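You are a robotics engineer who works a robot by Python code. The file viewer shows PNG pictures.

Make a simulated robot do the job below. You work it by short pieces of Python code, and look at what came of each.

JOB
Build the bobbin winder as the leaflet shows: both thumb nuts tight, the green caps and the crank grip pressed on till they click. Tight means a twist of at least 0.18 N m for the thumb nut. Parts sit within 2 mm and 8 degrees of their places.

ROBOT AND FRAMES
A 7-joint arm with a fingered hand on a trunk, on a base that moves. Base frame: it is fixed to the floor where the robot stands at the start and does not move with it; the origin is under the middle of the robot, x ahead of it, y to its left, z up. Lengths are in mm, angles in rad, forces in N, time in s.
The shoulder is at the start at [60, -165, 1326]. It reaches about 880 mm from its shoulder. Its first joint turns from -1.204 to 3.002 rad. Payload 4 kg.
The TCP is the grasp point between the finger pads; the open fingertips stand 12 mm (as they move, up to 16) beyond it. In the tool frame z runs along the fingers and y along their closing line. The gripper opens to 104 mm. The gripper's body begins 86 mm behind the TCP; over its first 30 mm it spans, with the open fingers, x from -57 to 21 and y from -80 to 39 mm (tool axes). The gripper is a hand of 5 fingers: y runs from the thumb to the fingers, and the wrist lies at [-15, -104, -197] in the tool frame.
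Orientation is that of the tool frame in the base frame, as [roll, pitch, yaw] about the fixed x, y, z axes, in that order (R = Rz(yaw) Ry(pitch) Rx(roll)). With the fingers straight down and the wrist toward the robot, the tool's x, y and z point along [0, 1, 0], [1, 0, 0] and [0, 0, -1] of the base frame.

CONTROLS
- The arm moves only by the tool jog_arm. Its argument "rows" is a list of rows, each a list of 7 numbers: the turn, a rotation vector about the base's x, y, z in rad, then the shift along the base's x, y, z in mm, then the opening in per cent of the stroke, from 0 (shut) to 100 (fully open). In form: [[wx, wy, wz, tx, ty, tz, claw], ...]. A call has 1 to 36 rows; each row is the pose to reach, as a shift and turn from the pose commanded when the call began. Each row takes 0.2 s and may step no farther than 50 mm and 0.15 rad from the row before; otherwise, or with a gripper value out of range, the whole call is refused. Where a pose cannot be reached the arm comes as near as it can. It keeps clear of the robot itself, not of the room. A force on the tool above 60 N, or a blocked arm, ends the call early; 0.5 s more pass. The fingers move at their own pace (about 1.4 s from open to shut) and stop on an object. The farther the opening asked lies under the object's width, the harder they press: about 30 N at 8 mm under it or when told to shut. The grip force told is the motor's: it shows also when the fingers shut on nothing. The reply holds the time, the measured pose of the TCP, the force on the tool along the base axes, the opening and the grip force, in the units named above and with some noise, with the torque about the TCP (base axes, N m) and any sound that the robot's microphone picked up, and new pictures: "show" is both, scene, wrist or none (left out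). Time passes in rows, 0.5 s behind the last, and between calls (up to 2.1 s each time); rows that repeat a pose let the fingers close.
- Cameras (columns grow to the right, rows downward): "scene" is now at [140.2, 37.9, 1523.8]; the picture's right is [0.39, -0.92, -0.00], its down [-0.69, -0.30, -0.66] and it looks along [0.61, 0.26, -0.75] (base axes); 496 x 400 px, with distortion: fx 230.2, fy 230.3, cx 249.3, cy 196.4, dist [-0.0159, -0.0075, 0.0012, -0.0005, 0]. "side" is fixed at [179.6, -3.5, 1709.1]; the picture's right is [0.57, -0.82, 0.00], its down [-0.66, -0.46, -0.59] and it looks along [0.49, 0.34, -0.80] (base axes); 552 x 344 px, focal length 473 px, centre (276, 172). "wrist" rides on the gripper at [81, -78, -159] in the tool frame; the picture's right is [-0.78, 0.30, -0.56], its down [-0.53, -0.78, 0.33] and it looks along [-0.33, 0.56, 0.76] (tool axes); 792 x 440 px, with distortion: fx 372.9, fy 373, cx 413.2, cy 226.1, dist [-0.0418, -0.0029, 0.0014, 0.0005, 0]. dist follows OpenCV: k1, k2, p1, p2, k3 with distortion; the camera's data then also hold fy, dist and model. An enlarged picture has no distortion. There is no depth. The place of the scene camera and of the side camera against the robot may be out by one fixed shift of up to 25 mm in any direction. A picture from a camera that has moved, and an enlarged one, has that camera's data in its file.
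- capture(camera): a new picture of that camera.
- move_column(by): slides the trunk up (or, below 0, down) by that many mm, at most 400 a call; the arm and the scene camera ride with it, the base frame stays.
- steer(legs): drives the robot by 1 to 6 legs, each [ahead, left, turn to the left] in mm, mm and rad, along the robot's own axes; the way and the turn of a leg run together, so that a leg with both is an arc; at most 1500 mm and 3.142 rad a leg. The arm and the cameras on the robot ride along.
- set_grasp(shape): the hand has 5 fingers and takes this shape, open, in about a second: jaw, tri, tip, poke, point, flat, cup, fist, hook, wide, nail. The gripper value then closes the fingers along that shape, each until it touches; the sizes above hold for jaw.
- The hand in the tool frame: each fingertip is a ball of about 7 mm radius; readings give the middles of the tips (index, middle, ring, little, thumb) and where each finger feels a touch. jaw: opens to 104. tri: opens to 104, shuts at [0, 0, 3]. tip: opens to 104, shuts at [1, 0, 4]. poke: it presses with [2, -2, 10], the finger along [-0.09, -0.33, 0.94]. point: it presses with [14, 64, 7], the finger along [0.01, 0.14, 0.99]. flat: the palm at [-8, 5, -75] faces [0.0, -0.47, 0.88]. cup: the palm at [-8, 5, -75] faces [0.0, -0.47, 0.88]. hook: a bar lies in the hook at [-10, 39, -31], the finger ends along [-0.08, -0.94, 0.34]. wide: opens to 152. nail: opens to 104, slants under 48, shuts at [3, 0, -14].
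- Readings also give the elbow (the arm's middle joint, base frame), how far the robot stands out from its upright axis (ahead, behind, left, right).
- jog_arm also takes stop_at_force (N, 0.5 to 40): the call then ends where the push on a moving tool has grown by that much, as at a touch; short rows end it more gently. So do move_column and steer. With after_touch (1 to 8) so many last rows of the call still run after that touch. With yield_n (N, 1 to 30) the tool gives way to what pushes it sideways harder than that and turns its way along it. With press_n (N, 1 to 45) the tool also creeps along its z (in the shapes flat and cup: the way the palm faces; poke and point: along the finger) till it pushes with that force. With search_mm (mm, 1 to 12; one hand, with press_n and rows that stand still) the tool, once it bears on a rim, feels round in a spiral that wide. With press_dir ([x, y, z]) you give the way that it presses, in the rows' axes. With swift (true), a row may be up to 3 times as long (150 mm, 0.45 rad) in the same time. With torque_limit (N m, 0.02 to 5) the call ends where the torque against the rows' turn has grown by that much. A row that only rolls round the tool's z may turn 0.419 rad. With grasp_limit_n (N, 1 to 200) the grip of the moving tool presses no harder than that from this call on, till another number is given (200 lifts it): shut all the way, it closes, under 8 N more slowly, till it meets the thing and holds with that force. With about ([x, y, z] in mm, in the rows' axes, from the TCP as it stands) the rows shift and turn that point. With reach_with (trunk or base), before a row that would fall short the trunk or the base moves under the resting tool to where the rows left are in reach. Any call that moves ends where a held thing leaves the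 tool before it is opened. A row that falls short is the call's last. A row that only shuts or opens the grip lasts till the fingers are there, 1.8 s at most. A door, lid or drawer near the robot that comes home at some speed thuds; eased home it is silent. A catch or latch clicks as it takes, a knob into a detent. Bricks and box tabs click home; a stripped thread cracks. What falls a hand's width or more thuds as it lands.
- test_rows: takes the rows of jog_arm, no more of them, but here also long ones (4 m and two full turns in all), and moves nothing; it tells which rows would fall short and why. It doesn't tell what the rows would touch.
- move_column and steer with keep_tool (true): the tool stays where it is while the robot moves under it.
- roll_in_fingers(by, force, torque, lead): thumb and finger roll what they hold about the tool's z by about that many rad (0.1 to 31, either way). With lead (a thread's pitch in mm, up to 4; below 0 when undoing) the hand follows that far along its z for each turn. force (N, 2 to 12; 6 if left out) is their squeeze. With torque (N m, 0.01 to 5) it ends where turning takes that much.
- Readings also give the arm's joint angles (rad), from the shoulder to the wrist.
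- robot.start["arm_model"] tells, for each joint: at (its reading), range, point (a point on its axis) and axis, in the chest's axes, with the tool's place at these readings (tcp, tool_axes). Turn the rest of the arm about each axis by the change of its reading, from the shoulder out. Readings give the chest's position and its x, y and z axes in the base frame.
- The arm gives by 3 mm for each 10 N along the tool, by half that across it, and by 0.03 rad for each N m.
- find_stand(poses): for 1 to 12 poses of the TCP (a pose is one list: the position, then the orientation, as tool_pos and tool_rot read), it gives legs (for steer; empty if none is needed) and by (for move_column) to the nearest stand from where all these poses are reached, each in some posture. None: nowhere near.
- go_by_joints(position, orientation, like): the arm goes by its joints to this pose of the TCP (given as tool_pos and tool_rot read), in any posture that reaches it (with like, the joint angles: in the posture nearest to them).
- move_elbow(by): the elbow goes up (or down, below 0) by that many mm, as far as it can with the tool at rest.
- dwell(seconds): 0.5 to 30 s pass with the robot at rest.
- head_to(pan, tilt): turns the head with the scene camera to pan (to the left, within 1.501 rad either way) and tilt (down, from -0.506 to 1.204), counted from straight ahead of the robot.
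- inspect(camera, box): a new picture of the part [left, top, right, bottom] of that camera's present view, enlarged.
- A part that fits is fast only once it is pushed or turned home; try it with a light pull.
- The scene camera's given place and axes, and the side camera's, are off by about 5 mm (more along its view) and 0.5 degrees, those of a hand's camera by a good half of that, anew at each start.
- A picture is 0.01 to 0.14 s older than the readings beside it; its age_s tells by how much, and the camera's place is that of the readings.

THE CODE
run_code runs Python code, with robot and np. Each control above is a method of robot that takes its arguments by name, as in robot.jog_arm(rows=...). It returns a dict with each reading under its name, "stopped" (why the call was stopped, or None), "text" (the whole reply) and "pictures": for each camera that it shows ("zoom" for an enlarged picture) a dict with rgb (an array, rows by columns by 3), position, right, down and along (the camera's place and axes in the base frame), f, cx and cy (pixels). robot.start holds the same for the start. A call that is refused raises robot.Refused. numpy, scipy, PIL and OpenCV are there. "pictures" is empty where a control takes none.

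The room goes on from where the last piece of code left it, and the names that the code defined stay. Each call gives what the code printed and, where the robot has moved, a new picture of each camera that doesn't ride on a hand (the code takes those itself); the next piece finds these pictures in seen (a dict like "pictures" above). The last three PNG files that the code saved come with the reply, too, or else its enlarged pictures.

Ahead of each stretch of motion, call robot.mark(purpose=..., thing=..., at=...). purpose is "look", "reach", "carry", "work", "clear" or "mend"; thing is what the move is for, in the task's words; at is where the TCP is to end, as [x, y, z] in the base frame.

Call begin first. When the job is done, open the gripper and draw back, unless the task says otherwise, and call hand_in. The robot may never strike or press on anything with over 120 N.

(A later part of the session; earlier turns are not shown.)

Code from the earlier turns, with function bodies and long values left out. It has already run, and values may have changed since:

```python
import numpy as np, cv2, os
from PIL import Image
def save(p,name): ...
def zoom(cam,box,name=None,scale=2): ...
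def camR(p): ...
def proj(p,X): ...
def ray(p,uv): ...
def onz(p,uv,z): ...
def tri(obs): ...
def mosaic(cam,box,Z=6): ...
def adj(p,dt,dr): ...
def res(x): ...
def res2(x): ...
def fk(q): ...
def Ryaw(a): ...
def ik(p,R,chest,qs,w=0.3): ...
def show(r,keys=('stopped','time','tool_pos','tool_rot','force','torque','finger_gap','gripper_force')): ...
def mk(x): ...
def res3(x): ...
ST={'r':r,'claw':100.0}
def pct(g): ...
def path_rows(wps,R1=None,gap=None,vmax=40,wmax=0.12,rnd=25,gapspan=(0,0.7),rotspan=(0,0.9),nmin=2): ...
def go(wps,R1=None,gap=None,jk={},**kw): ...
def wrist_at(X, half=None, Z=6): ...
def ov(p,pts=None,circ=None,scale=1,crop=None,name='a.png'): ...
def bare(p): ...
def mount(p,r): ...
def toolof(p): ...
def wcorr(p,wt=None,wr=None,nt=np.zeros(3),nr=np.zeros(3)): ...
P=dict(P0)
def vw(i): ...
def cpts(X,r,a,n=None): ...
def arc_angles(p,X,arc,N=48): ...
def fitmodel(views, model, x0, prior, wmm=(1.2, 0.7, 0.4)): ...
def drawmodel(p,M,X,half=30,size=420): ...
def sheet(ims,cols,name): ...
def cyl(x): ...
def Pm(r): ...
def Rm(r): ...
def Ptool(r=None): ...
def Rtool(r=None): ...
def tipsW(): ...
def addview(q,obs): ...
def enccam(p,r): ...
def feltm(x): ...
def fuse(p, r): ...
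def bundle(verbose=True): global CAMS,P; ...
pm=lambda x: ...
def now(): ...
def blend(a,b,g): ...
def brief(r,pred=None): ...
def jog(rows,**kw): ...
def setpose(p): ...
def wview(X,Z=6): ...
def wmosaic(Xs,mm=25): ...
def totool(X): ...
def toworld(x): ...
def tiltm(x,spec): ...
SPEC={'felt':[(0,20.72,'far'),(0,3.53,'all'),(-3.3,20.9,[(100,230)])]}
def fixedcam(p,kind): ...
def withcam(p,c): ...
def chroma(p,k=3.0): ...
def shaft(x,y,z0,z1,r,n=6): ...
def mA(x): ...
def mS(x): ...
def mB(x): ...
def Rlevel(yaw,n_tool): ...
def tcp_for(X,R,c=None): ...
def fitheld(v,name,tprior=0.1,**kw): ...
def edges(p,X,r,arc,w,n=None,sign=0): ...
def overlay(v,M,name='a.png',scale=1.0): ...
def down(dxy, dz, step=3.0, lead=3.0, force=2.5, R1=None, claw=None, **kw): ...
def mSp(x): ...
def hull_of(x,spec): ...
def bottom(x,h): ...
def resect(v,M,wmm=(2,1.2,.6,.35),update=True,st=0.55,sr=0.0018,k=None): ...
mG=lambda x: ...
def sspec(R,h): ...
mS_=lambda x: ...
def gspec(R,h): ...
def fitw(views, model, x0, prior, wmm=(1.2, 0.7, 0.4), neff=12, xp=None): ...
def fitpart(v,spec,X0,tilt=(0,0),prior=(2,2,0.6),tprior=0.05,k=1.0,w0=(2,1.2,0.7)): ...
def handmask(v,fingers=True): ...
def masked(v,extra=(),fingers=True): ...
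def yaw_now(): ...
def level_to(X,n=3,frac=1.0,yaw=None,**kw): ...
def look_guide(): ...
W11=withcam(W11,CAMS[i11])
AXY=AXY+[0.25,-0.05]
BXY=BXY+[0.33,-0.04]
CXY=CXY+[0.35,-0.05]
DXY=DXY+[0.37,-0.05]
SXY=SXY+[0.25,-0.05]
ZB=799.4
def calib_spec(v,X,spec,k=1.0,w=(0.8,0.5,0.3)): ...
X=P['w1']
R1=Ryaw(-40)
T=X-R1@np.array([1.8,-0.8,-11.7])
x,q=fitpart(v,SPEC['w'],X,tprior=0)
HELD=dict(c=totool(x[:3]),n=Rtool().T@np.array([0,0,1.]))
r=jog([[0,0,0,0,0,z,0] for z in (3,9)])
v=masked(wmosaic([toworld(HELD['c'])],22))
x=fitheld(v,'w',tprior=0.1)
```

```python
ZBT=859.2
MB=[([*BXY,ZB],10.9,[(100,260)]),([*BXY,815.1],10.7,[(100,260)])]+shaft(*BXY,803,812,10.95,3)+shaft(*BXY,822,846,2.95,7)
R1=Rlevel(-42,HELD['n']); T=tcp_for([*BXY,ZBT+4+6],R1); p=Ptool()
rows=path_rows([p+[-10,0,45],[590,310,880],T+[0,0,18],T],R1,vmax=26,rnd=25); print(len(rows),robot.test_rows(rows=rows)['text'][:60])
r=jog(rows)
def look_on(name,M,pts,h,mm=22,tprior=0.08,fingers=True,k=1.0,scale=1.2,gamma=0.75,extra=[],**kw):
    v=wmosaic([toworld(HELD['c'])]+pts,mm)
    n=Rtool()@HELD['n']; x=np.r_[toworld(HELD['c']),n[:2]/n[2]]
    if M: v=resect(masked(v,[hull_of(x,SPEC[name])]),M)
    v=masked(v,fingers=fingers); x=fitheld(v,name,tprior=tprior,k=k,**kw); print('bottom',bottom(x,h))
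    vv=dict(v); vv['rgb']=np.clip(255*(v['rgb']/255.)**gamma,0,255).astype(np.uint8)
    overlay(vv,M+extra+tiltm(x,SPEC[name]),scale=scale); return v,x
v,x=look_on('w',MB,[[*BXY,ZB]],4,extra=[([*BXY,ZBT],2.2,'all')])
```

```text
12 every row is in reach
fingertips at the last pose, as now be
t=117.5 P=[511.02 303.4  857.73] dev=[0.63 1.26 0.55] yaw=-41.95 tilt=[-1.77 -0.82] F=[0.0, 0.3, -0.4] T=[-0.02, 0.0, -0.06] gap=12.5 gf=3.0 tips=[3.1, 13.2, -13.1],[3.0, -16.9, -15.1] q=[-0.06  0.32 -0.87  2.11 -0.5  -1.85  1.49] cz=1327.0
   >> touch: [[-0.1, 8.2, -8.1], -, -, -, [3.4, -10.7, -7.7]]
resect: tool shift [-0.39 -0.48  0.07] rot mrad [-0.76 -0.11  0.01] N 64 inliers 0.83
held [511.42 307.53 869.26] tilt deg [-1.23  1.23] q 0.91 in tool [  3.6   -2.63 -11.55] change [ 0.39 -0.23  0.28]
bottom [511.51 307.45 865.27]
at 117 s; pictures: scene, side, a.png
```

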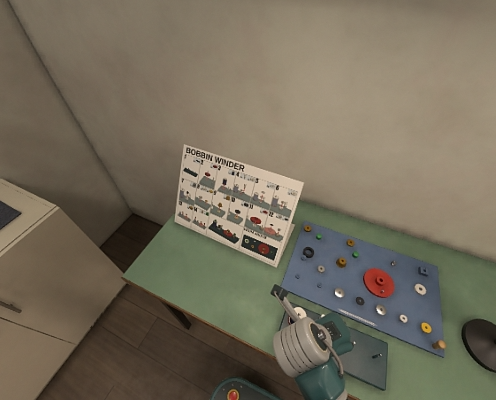

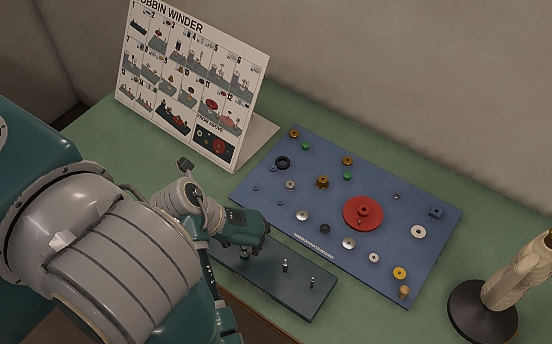

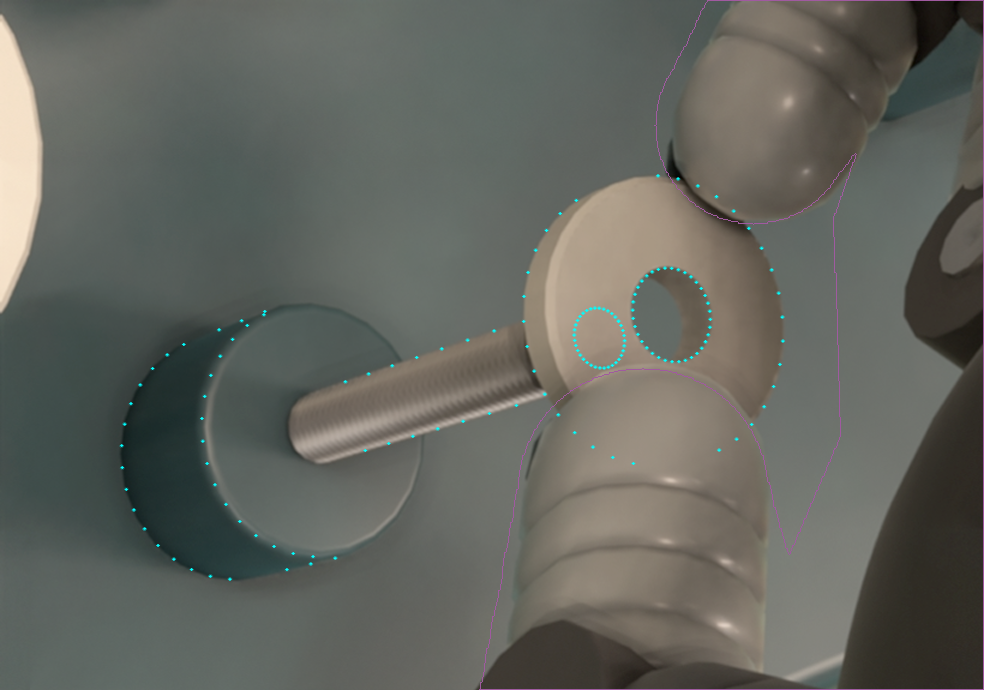

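```python
def thread(dxy,zs,force=2.5,lead=2,**kw):
    cl=ST['claw']
    return jog([[0,0,0,dxy[0]*min(1,(i+1)/lead),dxy[1]*min(1,(i+1)/lead),-z,cl] for i,z in enumerate(zs)],stop_at_force=force,**kw)
r=thread([-0.1,-0.45],[2,4,5.5,7,8.5,10.5,13])
v,x=look_on('w',MB,[[*BXY,ZB]],4,extra=[([*BXY,ZBT],2.2,'all')])
```

```text
t=119.2 P=[510.65 302.76 844.79] dev=[ 0.26  0.58 -0.03] yaw=-41.92 tilt=[-1.75 -0.75] F=[-0.7, -0.1, 0.4] T=[-0.01, -0.01, 0.03] gap=12.6 gf=3.1 tips=[3.1, 12.9, -14.2],[2.3, -15.9, -14.2] q=[-0.08  0.32 -0.87  2.07 -0.5  -1.82  1.51] cz=1327.0
   >> touch: [[1.1, 7.5, -7.5], -, -, -, [1.7, -11.5, -6.8]]
resect: tool shift [-0.19 -0.33  0.05] rot mrad [-0.7  -0.06  0.01] N 57 inliers 0.86
held [511.45 306.48 855.41] tilt deg [-2.01  0.47] q 0.78 in tool [  3.35  -2.12 -10.65] change [-0.25  0.51  0.9 ]
bottom [511.59 306.45 851.41]
at 119 s; pictures: scene, side, a.png
```

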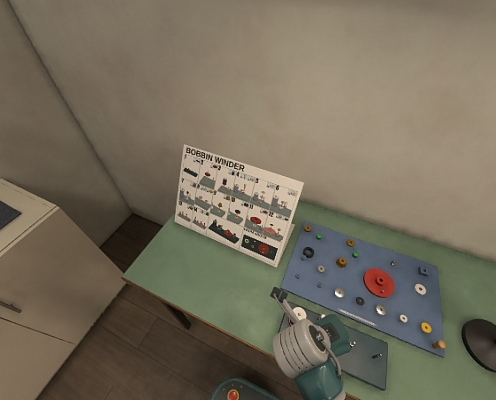

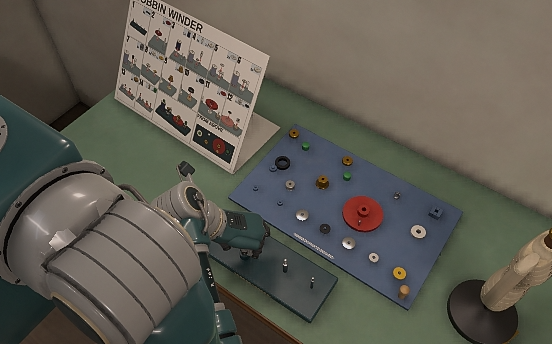

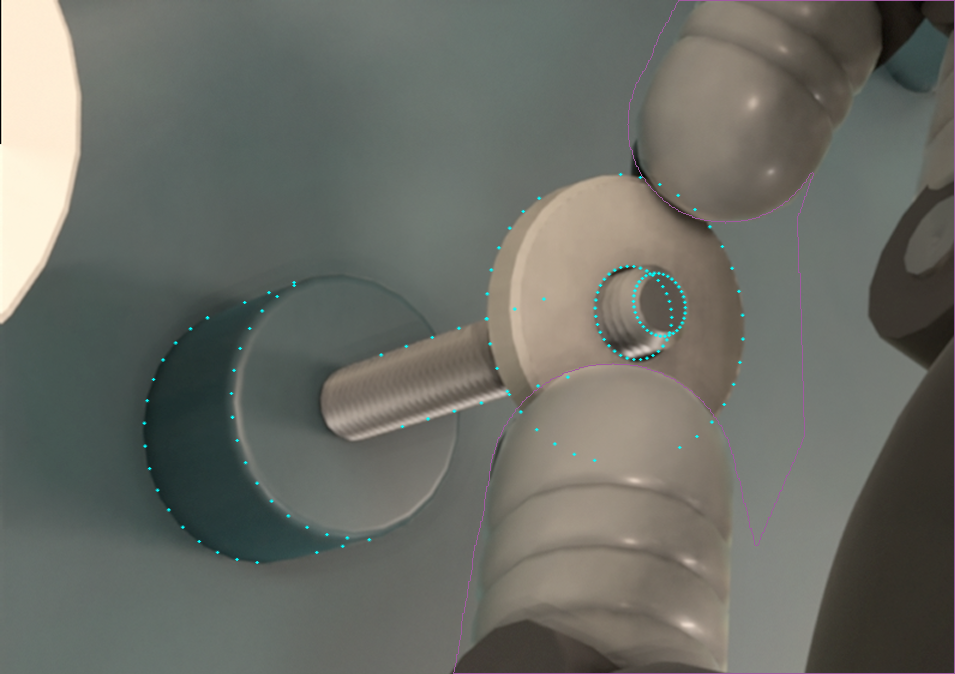

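```python
r=down([-0.1,0.2],-35,step=4,lead=8,force=2.5)
v,x=look_on('w',MB[:1],[[*BXY,ZB],[*BXY,ZBT]],4,extra=[([*BXY,ZBT],2.2,'all')])
```

```text
t=121.4 P=[510.48 303.13 809.77] dev=[ 0.22  1.01 -0.14] yaw=-41.89 tilt=[-1.72 -0.73] F=[0.2, 0.3, -0.7] T=[0.02, 0.0, 0.0] gap=12.6 gf=3.4 tips=[3.1, 12.9, -14.2],[2.3, -15.9, -14.2] q=[-0.09  0.32 -0.86  1.97 -0.51 -1.72  1.56] cz=1327.0
   >> touch: [[1.0, 8.0, -7.9], -, -, -, [0.9, -11.2, -6.9]]
resect: tool shift [-0.04 -0.49  0.14] rot mrad [-0.08  0.05 -0.  ] N 21 inliers 1.0
held [511.47 306.44 819.95] tilt deg [-3.23  0.23] q 0.75 in tool [  3.22  -1.91 -10.11] change [-0.13  0.21  0.54]
bottom [511.69 306.42 815.96]
at 121 s; pictures: scene, side, a.png
```

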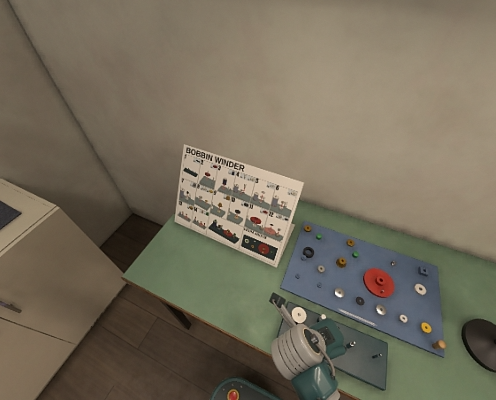

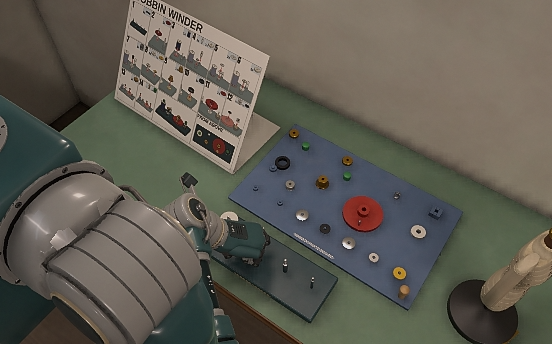

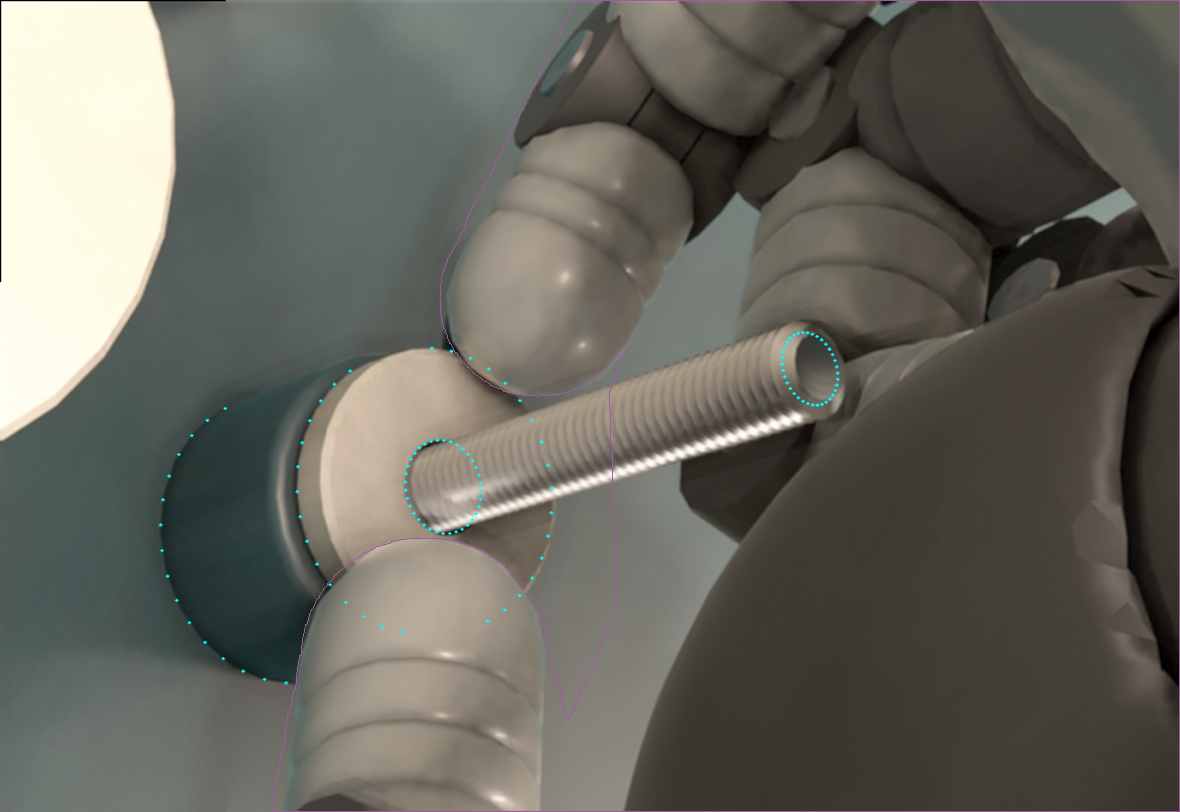

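```python
mD=lambda x:[([x[0],x[1],x[2]],x[3],'all'),([x[0],x[1],x[4]],x[5],[(110,250)])]
out=[]; DM={}
for n,vs in (('d1',[0,2,3,4]),('d2',[0,2,3,1])):
    Vs=[vw(i) for i in vs]
    xd,q=fitmodel(Vs,mD,[*P[n][:2],799,14,801,3.3],[1,1,2,1,2,.3],wmm=(1.5,1,.6,.4)); DM[n]=xd; print(n,xd,q,P[n])
    out+=[drawmodel(p,mD(xd),xd[:3],19,460) for p in Vs]
sheet(out,4,'a.png')
lf=zoom('side',[222,52,250,100]); Image.fromarray(lf['rgb']).resize((1104,688),Image.LANCZOS).save('b.png')
```

```text
d1 [664.45 262.52 799.47  14.01 801.32   3.37] 0.9773584905660377 [664.49 262.47 801.8 ]
d2 [662.66 142.5  799.48  14.02 801.46   3.41] 1.0 [662.37 142.49 801.82]
at 121 s; pictures: a.png, b.png
```

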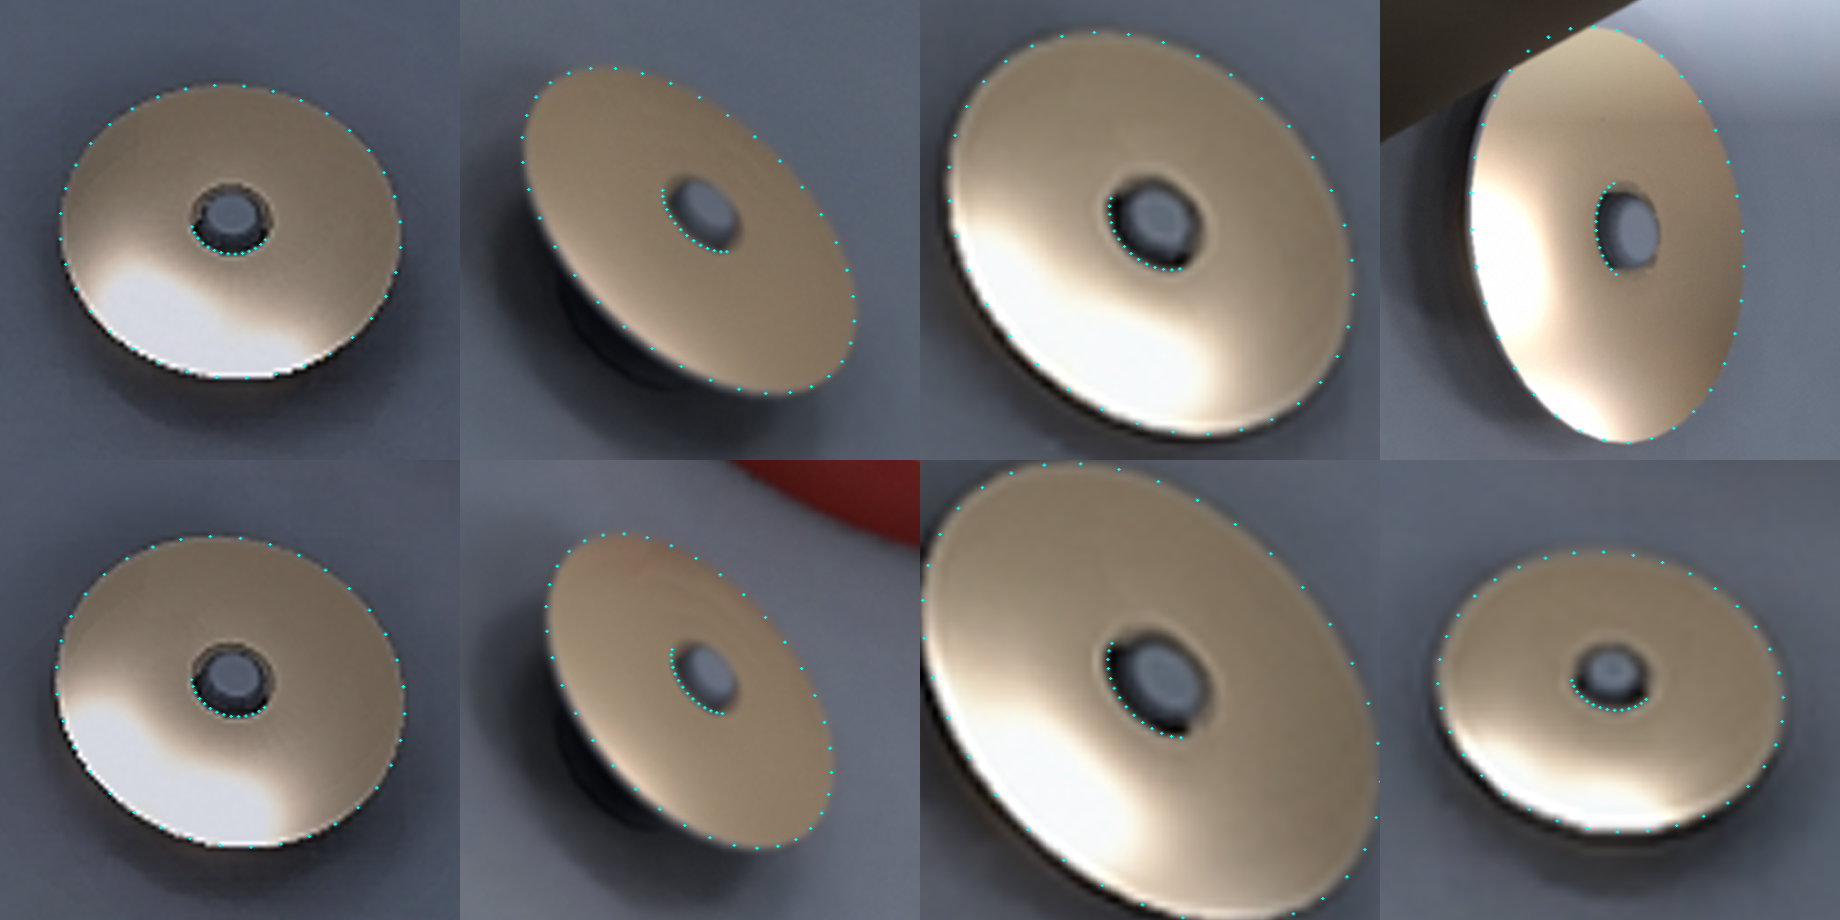

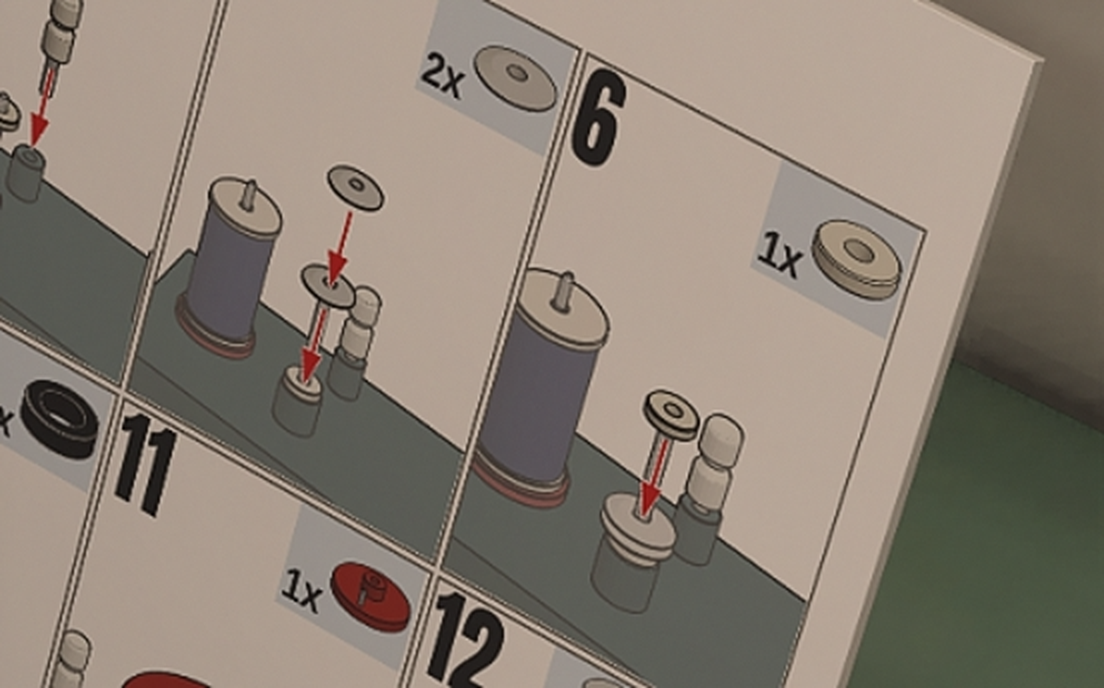

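```python
def release_and_go(gap_rel,wps,R1,gap,lift0=0.0,**kw):
    r0=[0,0,0,0,0,lift0,pct(gap_rel)]
    r=jog([r0])
    return r
SPEC['d']=[(0,3.38,[(100,260)]),(-1.9,14.0,'all')]
robot.mark(purpose='clear',thing='small white washer',at=[510,303,875])
r=jog([[0,0,0,0,0,0,pct(26)]])
X=np.array([664.45,262.5,801.35]); R1=Ryaw(-40); T=X-R1@np.array([2.3,-1.3,-11.4])
robot.mark(purpose='reach',thing='first tension disc',at=T.round().tolist())
p=Ptool()
r=go([p+[0,0,85],T+[-20,0,70],T+[0,0,25],T],R1,gap=37,vmax=30,rnd=18,gapspan=(0.25,0.6))
def look_part(name,X,mm=22,k=1.0,extra=[],scale=1.2,gamma=0.75,fingers=True):
    v=masked(wmosaic([X],mm),fingers=fingers)
    x,q=fitpart(v,SPEC[name],X,tprior=0,k=k,prior=(2,2,0.5)); c=totool(x[:3]); ft=np.array(ST['r']['fingertips'])
    print('part',x[:3],round(q,2),'in tool',c,'tips mid',(ft[0]+ft[4])/2)
    HELD.update(c=c,n=Rtool().T@np.array([0,0,1.]))
    vv=dict(v); vv['rgb']=np.clip(255*(v['rgb']/255.)**gamma,0,255).astype(np.uint8)
    overlay(vv,tiltm(x,SPEC[name])+extra,scale=scale); return v,x
v,x=look_part('d',X)
```

```text
t=122.9 P=[510.53 303.12 809.88] dev=[ 0.19  0.96 -0.07] yaw=-41.88 tilt=[-1.71 -0.71] F=[0.6, 0.4, -0.1] T=[0.03, 0.01, -0.03] gap=26.2 gf=0.0 tips=[2.2, 20.7, -13.2],[1.6, -21.1, -15.0] q=[-0.09  0.32 -0.86  1.97 -0.51 -1.72  1.56] cz=1327.0
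   >> mean force: [-0.03, 0.05, -0.16]
t=126.1 P=[663.88 259.84 789.39] dev=[-0.17 -0.12 -1.13] yaw=-39.98 tilt=[-0.04 -0.14] F=[0.8, 0.1, 0.4] T=[0.03, 0.03, -0.01] gap=35.9 gf=0.1 tips=[1.0, 26.0, -13.0],[0.8, -26.2, -15.5] q=[ 0.11  0.21 -0.58  1.63 -0.39 -1.43  1.32] cz=1326.0
part [664.57 263.96 801.84] 0.87 in tool [  3.57  -2.11 -12.46] tips mid [  0.9   -0.1  -14.25]
at 126 s; pictures: scene, side, a.png
```

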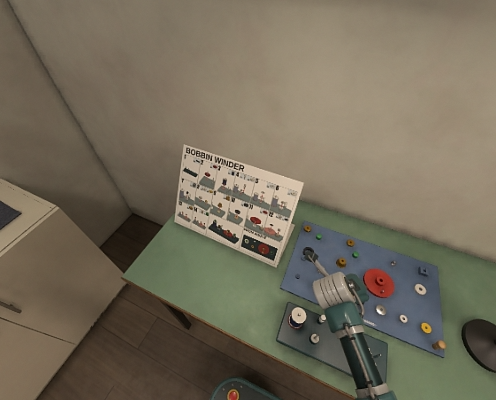

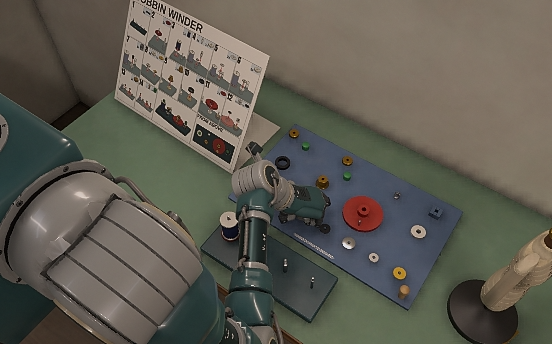

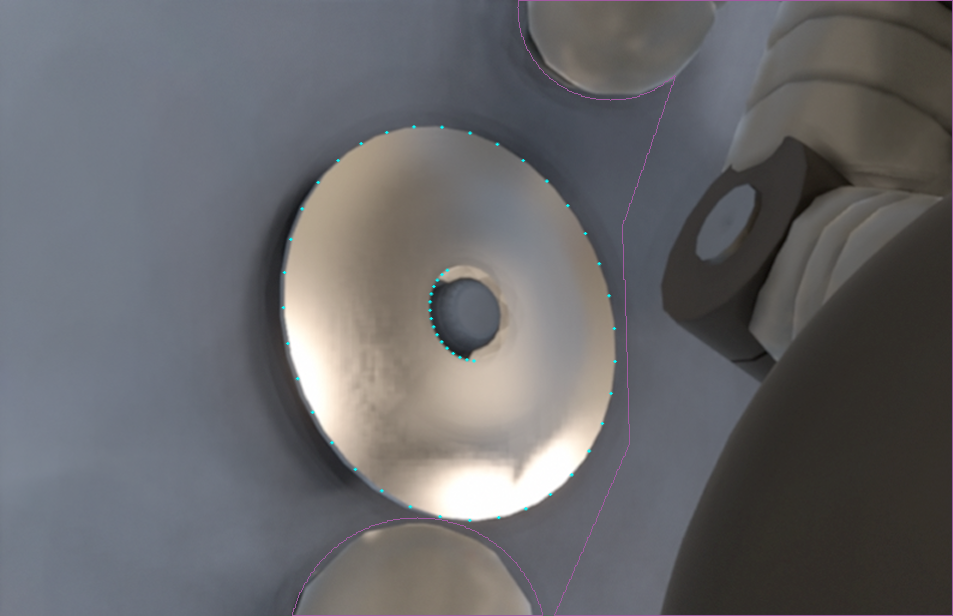

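```python
def close_on(name,want,gap_mid,force,tprior=0.08,mm=22,k=1.0,fingers=True,scale=1.2):
    d=Rtool()@(HELD['c']-np.array(want)); X=toworld(HELD['c'])
    r=jog([[0,0,0,*d,pct(gap_mid)],[0,0,0,*d,0]],grasp_limit_n=force)
    HELD.update(c=totool(X),n=Rtool().T@np.array([0,0,1.]))
    return look_on(name,[],[],4,mm=mm,tprior=tprior,k=k,fingers=fingers,scale=scale)
v,x=close_on('d',[2.2,-1.3,-12.3],34,4)
```

```text
t=127.4 P=[664.57 261.5  789.62] dev=[0.85 0.18 0.15] yaw=-40.01 tilt=[-0.02 -0.2 ] F=[-0.7, -1.5, 1.2] T=[0.03, -0.03, 0.02] gap=22.0 gf=4.6 tips=[2.9, 16.9, -13.3],[1.7, -21.0, -15.3] q=[ 0.11  0.21 -0.58  1.62 -0.39 -1.43  1.32] cz=1326.0
   >> touch: [[-0.2, 12.1, -8.8], -, -, -, [4.6, -15.8, -9.5]]
held [664.   265.38 801.74] tilt deg [-0.14  0.18] q 0.89 in tool [  2.57  -2.91 -12.14] change [ 0.72 -1.35  0.09]
bottom [664.01 265.37 797.74]
at 127 s; pictures: scene, side, a.png
```

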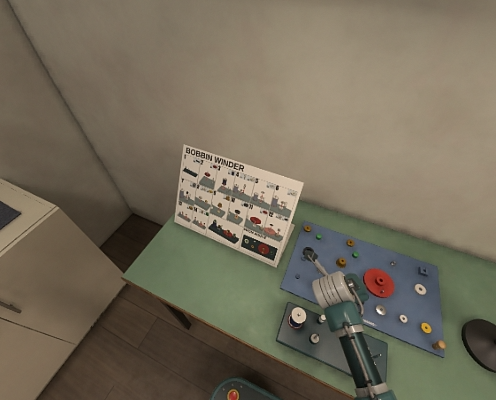

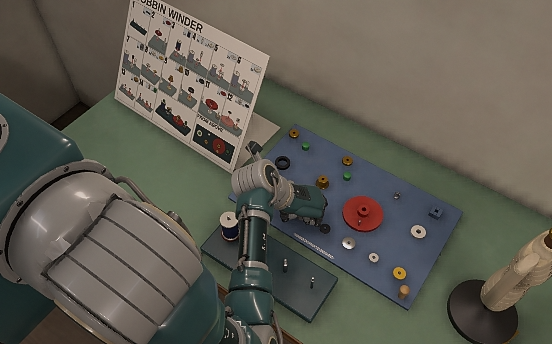

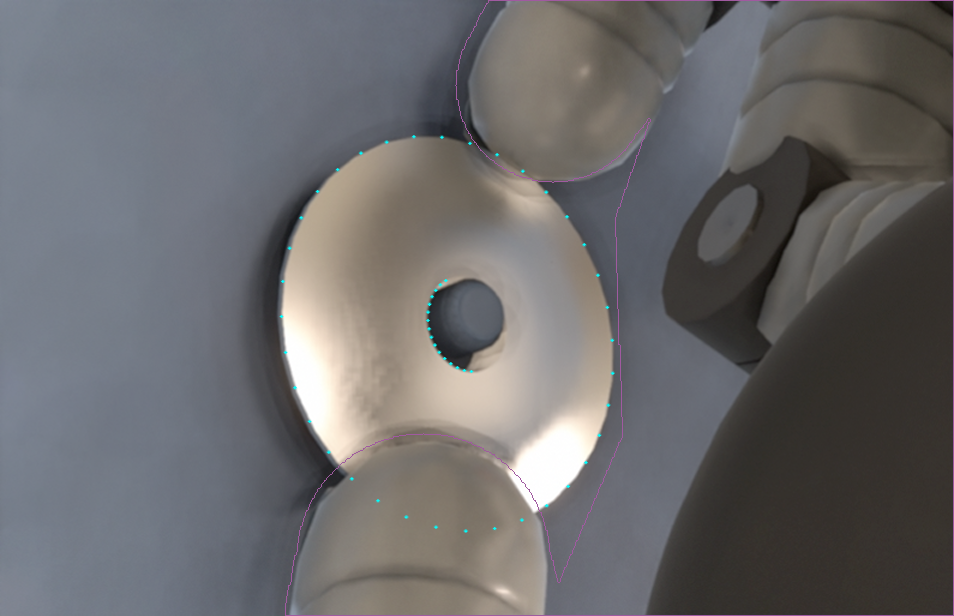

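```python
robot.mark(purpose='carry',thing='first tension disc onto the tension stud',at=[511,304,812])
r=jog([[0,0,0,0,0,z,0] for z in (3,9)])
v,x=look_on('d',[],[],4,tprior=0.1)
```

```text
t=128.3 P=[664.31 261.68 798.84] dev=[-0.52  0.35  0.44] yaw=-40.01 tilt=[-0.02 -0.21] F=[0.2, -0.4, 0.1] T=[0.0, 0.0, 0.02] gap=21.5 gf=3.8 tips=[2.9, 16.9, -13.3],[2.8, -20.8, -14.9] q=[ 0.12  0.21 -0.58  1.65 -0.39 -1.45  1.3 ] cz=1326.0
   >> touch: [[-0.1, 12.1, -8.4], -, -, -, [5.0, -15.3, -7.4]]
held [664.46 265.38 810.52] tilt deg [-0.67  0.09] q 0.98 in tool [  2.9   -2.24 -11.7 ] change [0.34 0.66 0.44]
bottom [664.51 265.38 806.52]
at 128 s; pictures: scene, side, a.png
```

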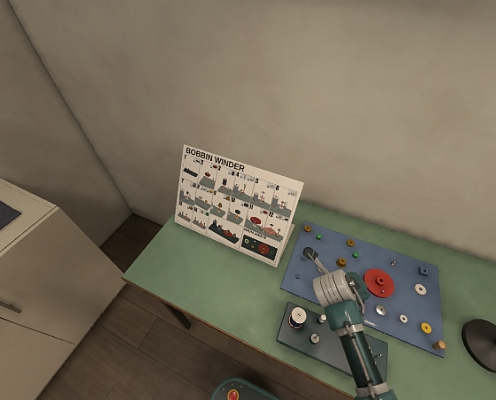

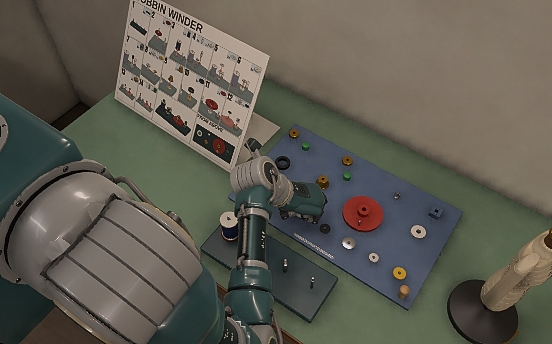

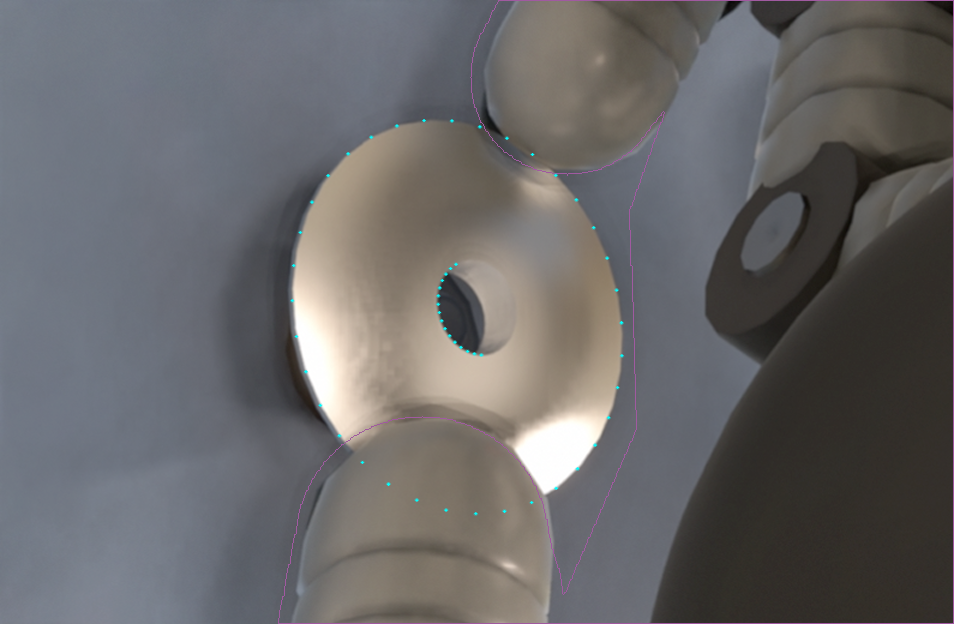

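```python
BT=BXY+[0.05,-0.3]
def carry_to(xy,ztop,yaw,via,zsafe,vmax=26,lift=45,over=16):
    R1=Rlevel(yaw,HELD['n']); T=tcp_for([*xy,ztop],R1); p=Ptool()
    return go([p+[0,0,lift],[*via,zsafe],T+[0,0,over],T],R1,vmax=vmax,rnd=25)
r=carry_to(BT,ZBT+4+6,-42,(590,285),880)
MB=[([*BXY,ZB],10.9,[(100,260)]),([*BXY,815.1],10.7,[(120,240)])]+shaft(*BXY,803,812,10.95,3)+shaft(*BXY,830,846,2.95,6)
v,x=look_on('d',MB,[[*BXY,ZB]],4,extra=[([*BXY,ZBT],2.2,'all'),([*BXY,819.4],9.9,'all')])
```

```text
t=131.2 P=[511.23 302.69 857.37] dev=[ 0.34 -0.58 -0.28] yaw=-41.88 tilt=[-0.7  -0.16] F=[0.7, 0.4, 0.3] T=[0.02, -0.03, 0.02] gap=21.1 gf=3.9 tips=[2.9, 16.9, -13.3],[1.4, -20.3, -14.1] q=[-0.18  0.24 -0.75  2.11 -0.61 -1.75  1.37] cz=1326.9
   >> touch: [[-0.4, 12.1, -7.4], -, -, -, [4.2, -14.3, -8.1]]
resect: tool shift [-0.77 -0.99  0.32] rot mrad [-1.02  0.13  0.03] N 56 inliers 0.86
held [510.4  304.88 868.65] tilt deg [-1.06  0.86] q 1.0 in tool [  2.19  -2.24 -10.97] change [-0.71  0.    0.72]
bottom [510.47 304.82 864.65]
at 131 s; pictures: scene, side, a.png
```

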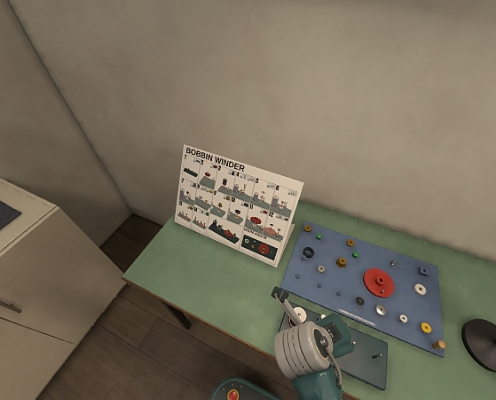

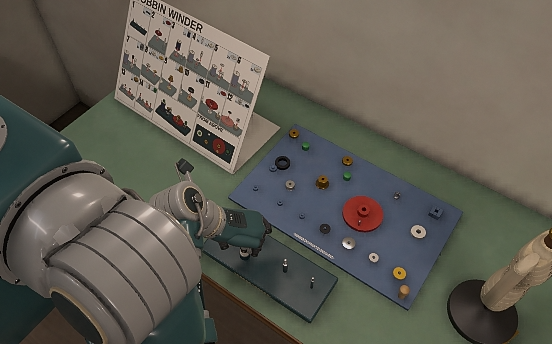

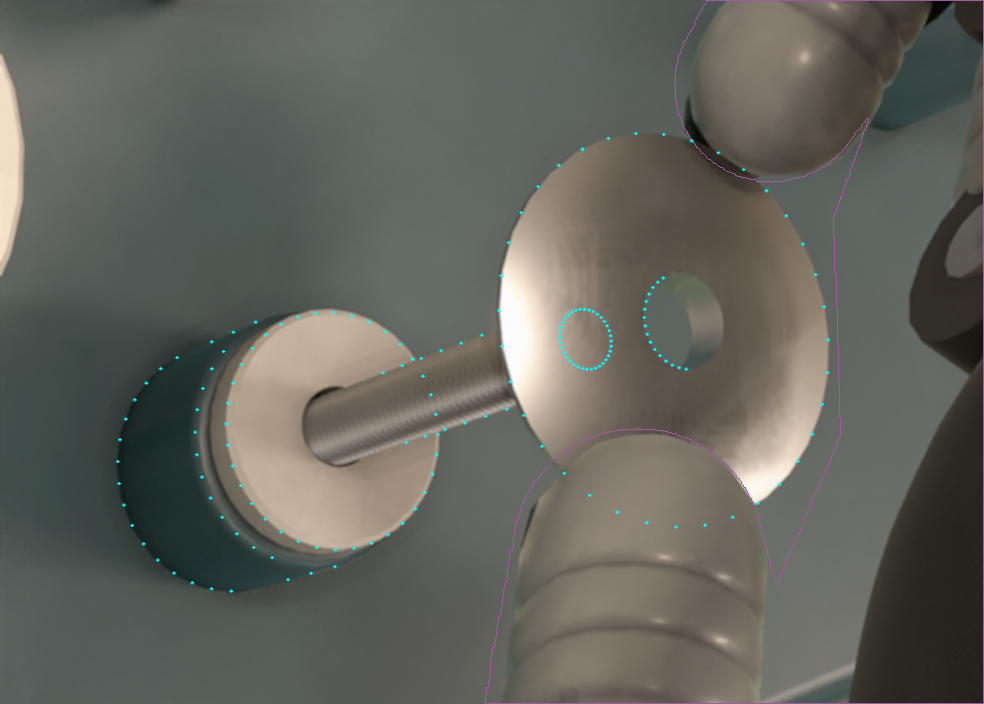

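```python
cl=0
r=jog([[0,0,0,0.8,1.5,-1.5,cl],[0,0,0,1.0,1.85,-3.2,cl]])
v,x=look_on('d',MB,[[*BXY,ZB]],4,extra=[([*BXY,ZBT],2.2,'all'),([*BXY,819.4],9.9,'all')],prior=(2,2,0.3))
```

```text
t=132.0 P=[511.09 303.85 854.38] dev=[-0.76  0.58 -0.21] yaw=-41.84 tilt=[-0.7  -0.24] F=[-0.8, 0.1, 0.5] T=[0.02, 0.02, 0.0] gap=21.1 gf=4.1 tips=[2.9, 16.9, -13.3],[1.4, -20.3, -14.1] q=[-0.18  0.23 -0.75  2.1  -0.61 -1.75  1.38] cz=1326.9
   >> touch: [[0.2, 12.5, -8.6], -, -, -, [4.4, -15.5, -7.5]]
resect: tool shift [ 0.42 -0.58  0.17] rot mrad [-0.76 -0.39 -0.02] N 52 inliers 0.81
held [511.4  306.36 865.41] tilt deg [-1.17  0.8 ] q 0.95 in tool [  2.11  -2.2  -10.88] change [-0.08  0.04  0.1 ]
bottom [511.49 306.3  861.41]
at 132 s; pictures: scene, side, a.png
```

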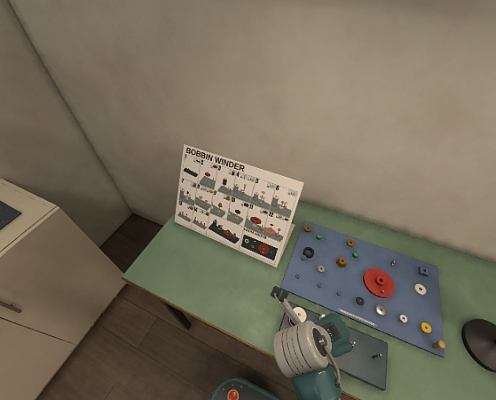

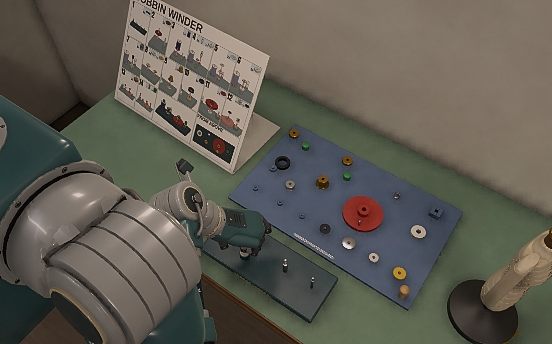

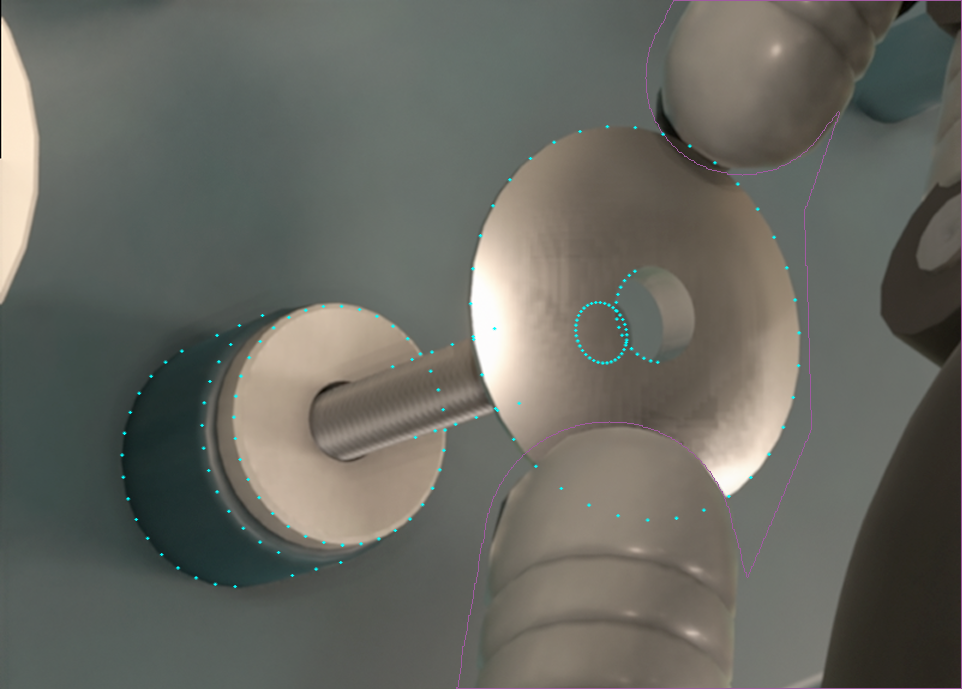

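```python
def zs_to(total,slow=6,s0=1.5,s1=4.5):
    z=list(np.arange(s0,slow+0.01,s0)); rest=total-z[-1]; n=int(np.ceil(rest/s1))+1
    w=np.ones(n); w[0]=0.65; w[-1]=0.5
    return z+list(z[-1]+np.cumsum(w)/w.sum()*rest)
r=thread([0,0.4],zs_to(41),lead=1)
v,x=look_on('d',MB[:1],[[*BXY,ZB],[*BXY,ZBT]],4,extra=[([*BXY,ZBT],2.2,'all')],prior=(2,2,0.3))
```

```text
t=135.6 P=[511.8  304.44 813.6 ] dev=[0.59 1.56 0.11] yaw=-41.80 tilt=[-0.66 -0.29] F=[-0.8, -0.3, 0.0] T=[-0.04, 0.01, -0.01] gap=21.2 gf=2.9 tips=[2.9, 16.9, -13.3],[2.6, -19.5, -16.6] q=[-0.19  0.24 -0.76  1.98 -0.6  -1.64  1.46] cz=1326.7
   >> touch: [[-1.3, 12.1, -7.5], -, -, -, [-1.1, -13.2, -8.2]]
resect: tool shift [ 0.11 -0.3   0.08] rot mrad [-0.06  0.03 -0.  ] N 21 inliers 1.0
held [511.97 307.27 824.68] tilt deg [ 2.99 -1.41] q 0.95 in tool [  2.25  -2.09 -11.  ] change [ 0.14  0.11 -0.13]
bottom [511.76 307.37 820.68]
at 136 s; pictures: scene, side, a.png
```

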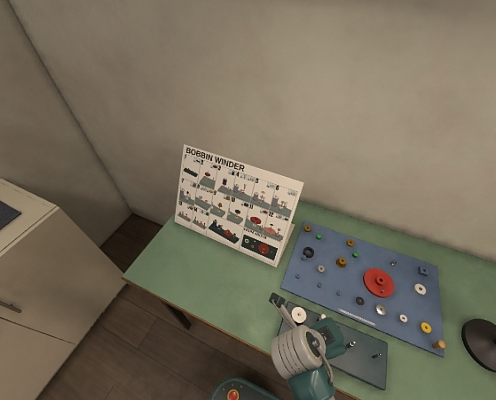

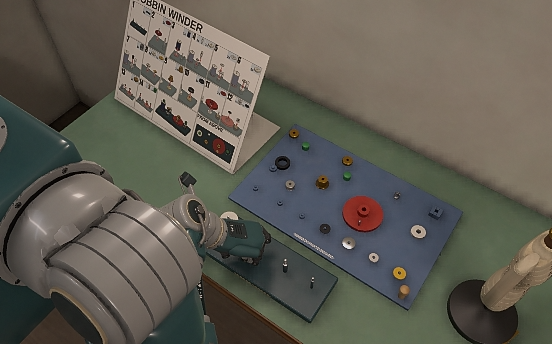

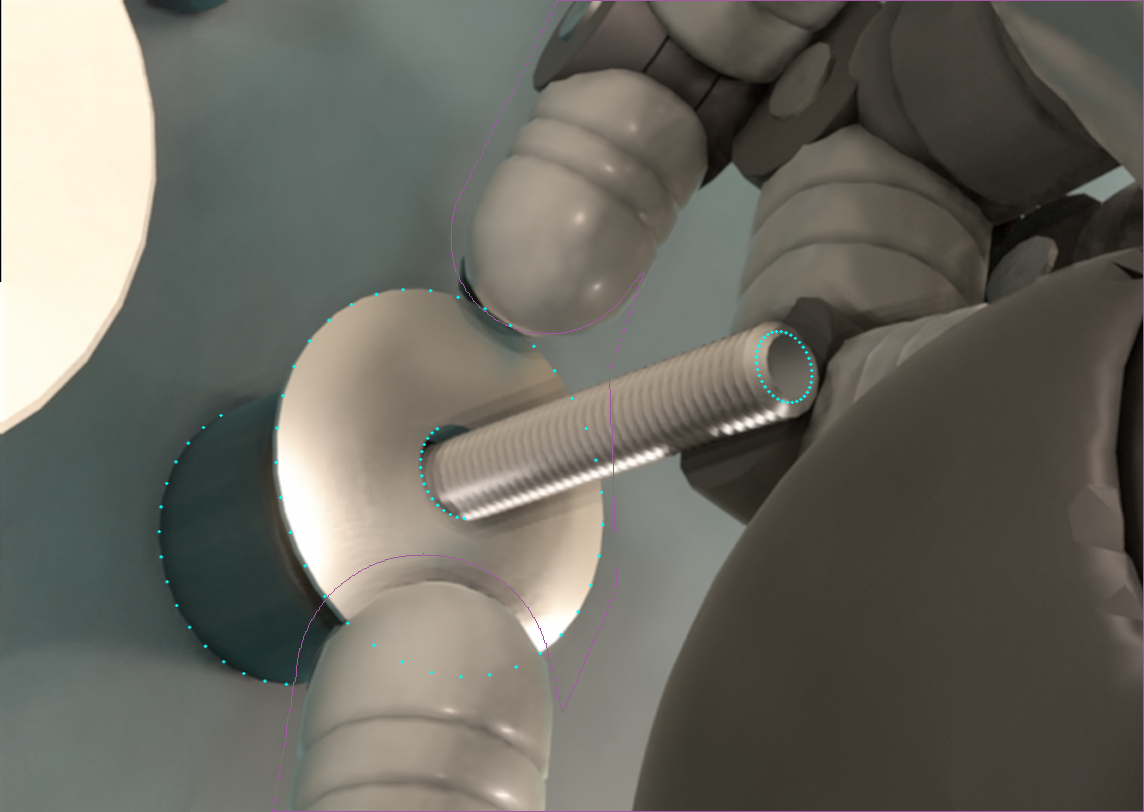

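```python
robot.mark(purpose='clear',thing='first tension disc',at=[511,304,880])
r=jog([[0,0,0,0,0,0,pct(33)]])
X=np.array([662.66,142.5,801.4]); R1=Ryaw(-40); T=X-R1@np.array([2.3,-2.0,-11.7])
robot.mark(purpose='reach',thing='second tension disc',at=T.round().tolist())
p=Ptool()
r=go([p+[0,0,82],T+[-20,25,75],T+[0,0,25],T],R1,gap=37,vmax=32,rnd=18,gapspan=(0.25,0.6))
v,x=look_part('d',X)
```

```text
t=136.8 P=[512.2  304.79 813.64] dev=[ 0.58  1.3  -0.09] yaw=-41.78 tilt=[-0.63 -0.31] F=[-0.2, -1.1, -0.1] T=[0.02, -0.05, 0.01] gap=30.3 gf=0.1 tips=[2.5, 22.0, -13.0],[1.0, -24.5, -15.9] q=[-0.19  0.24 -0.76  1.98 -0.6  -1.64  1.46] cz=1326.7
   >> mean force: [-0.91, -0.58, -0.25]
   >> touch: [-, [-2.0, -2.5, -37.1], -, -, -]
t=140.8 P=[662.27 139.74 788.75] dev=[-0.89  0.58 -1.91] yaw=-40.06 tilt=[-0.02  0.1 ] F=[-0.4, -0.1, 0.4] T=[0.02, -0.01, -0.04] gap=36.0 gf=0.2 tips=[1.7, 25.8, -14.2],[2.5, -26.0, -14.8] q=[ 0.03  0.42 -0.4   1.69 -0.21 -1.28  1.21] cz=1327.2
part [662.15 143.17 801.97] 0.89 in tool [  2.56  -2.32 -13.22] tips mid [  2.1  -0.1 -14.5]
at 141 s; pictures: scene, side, a.png
```

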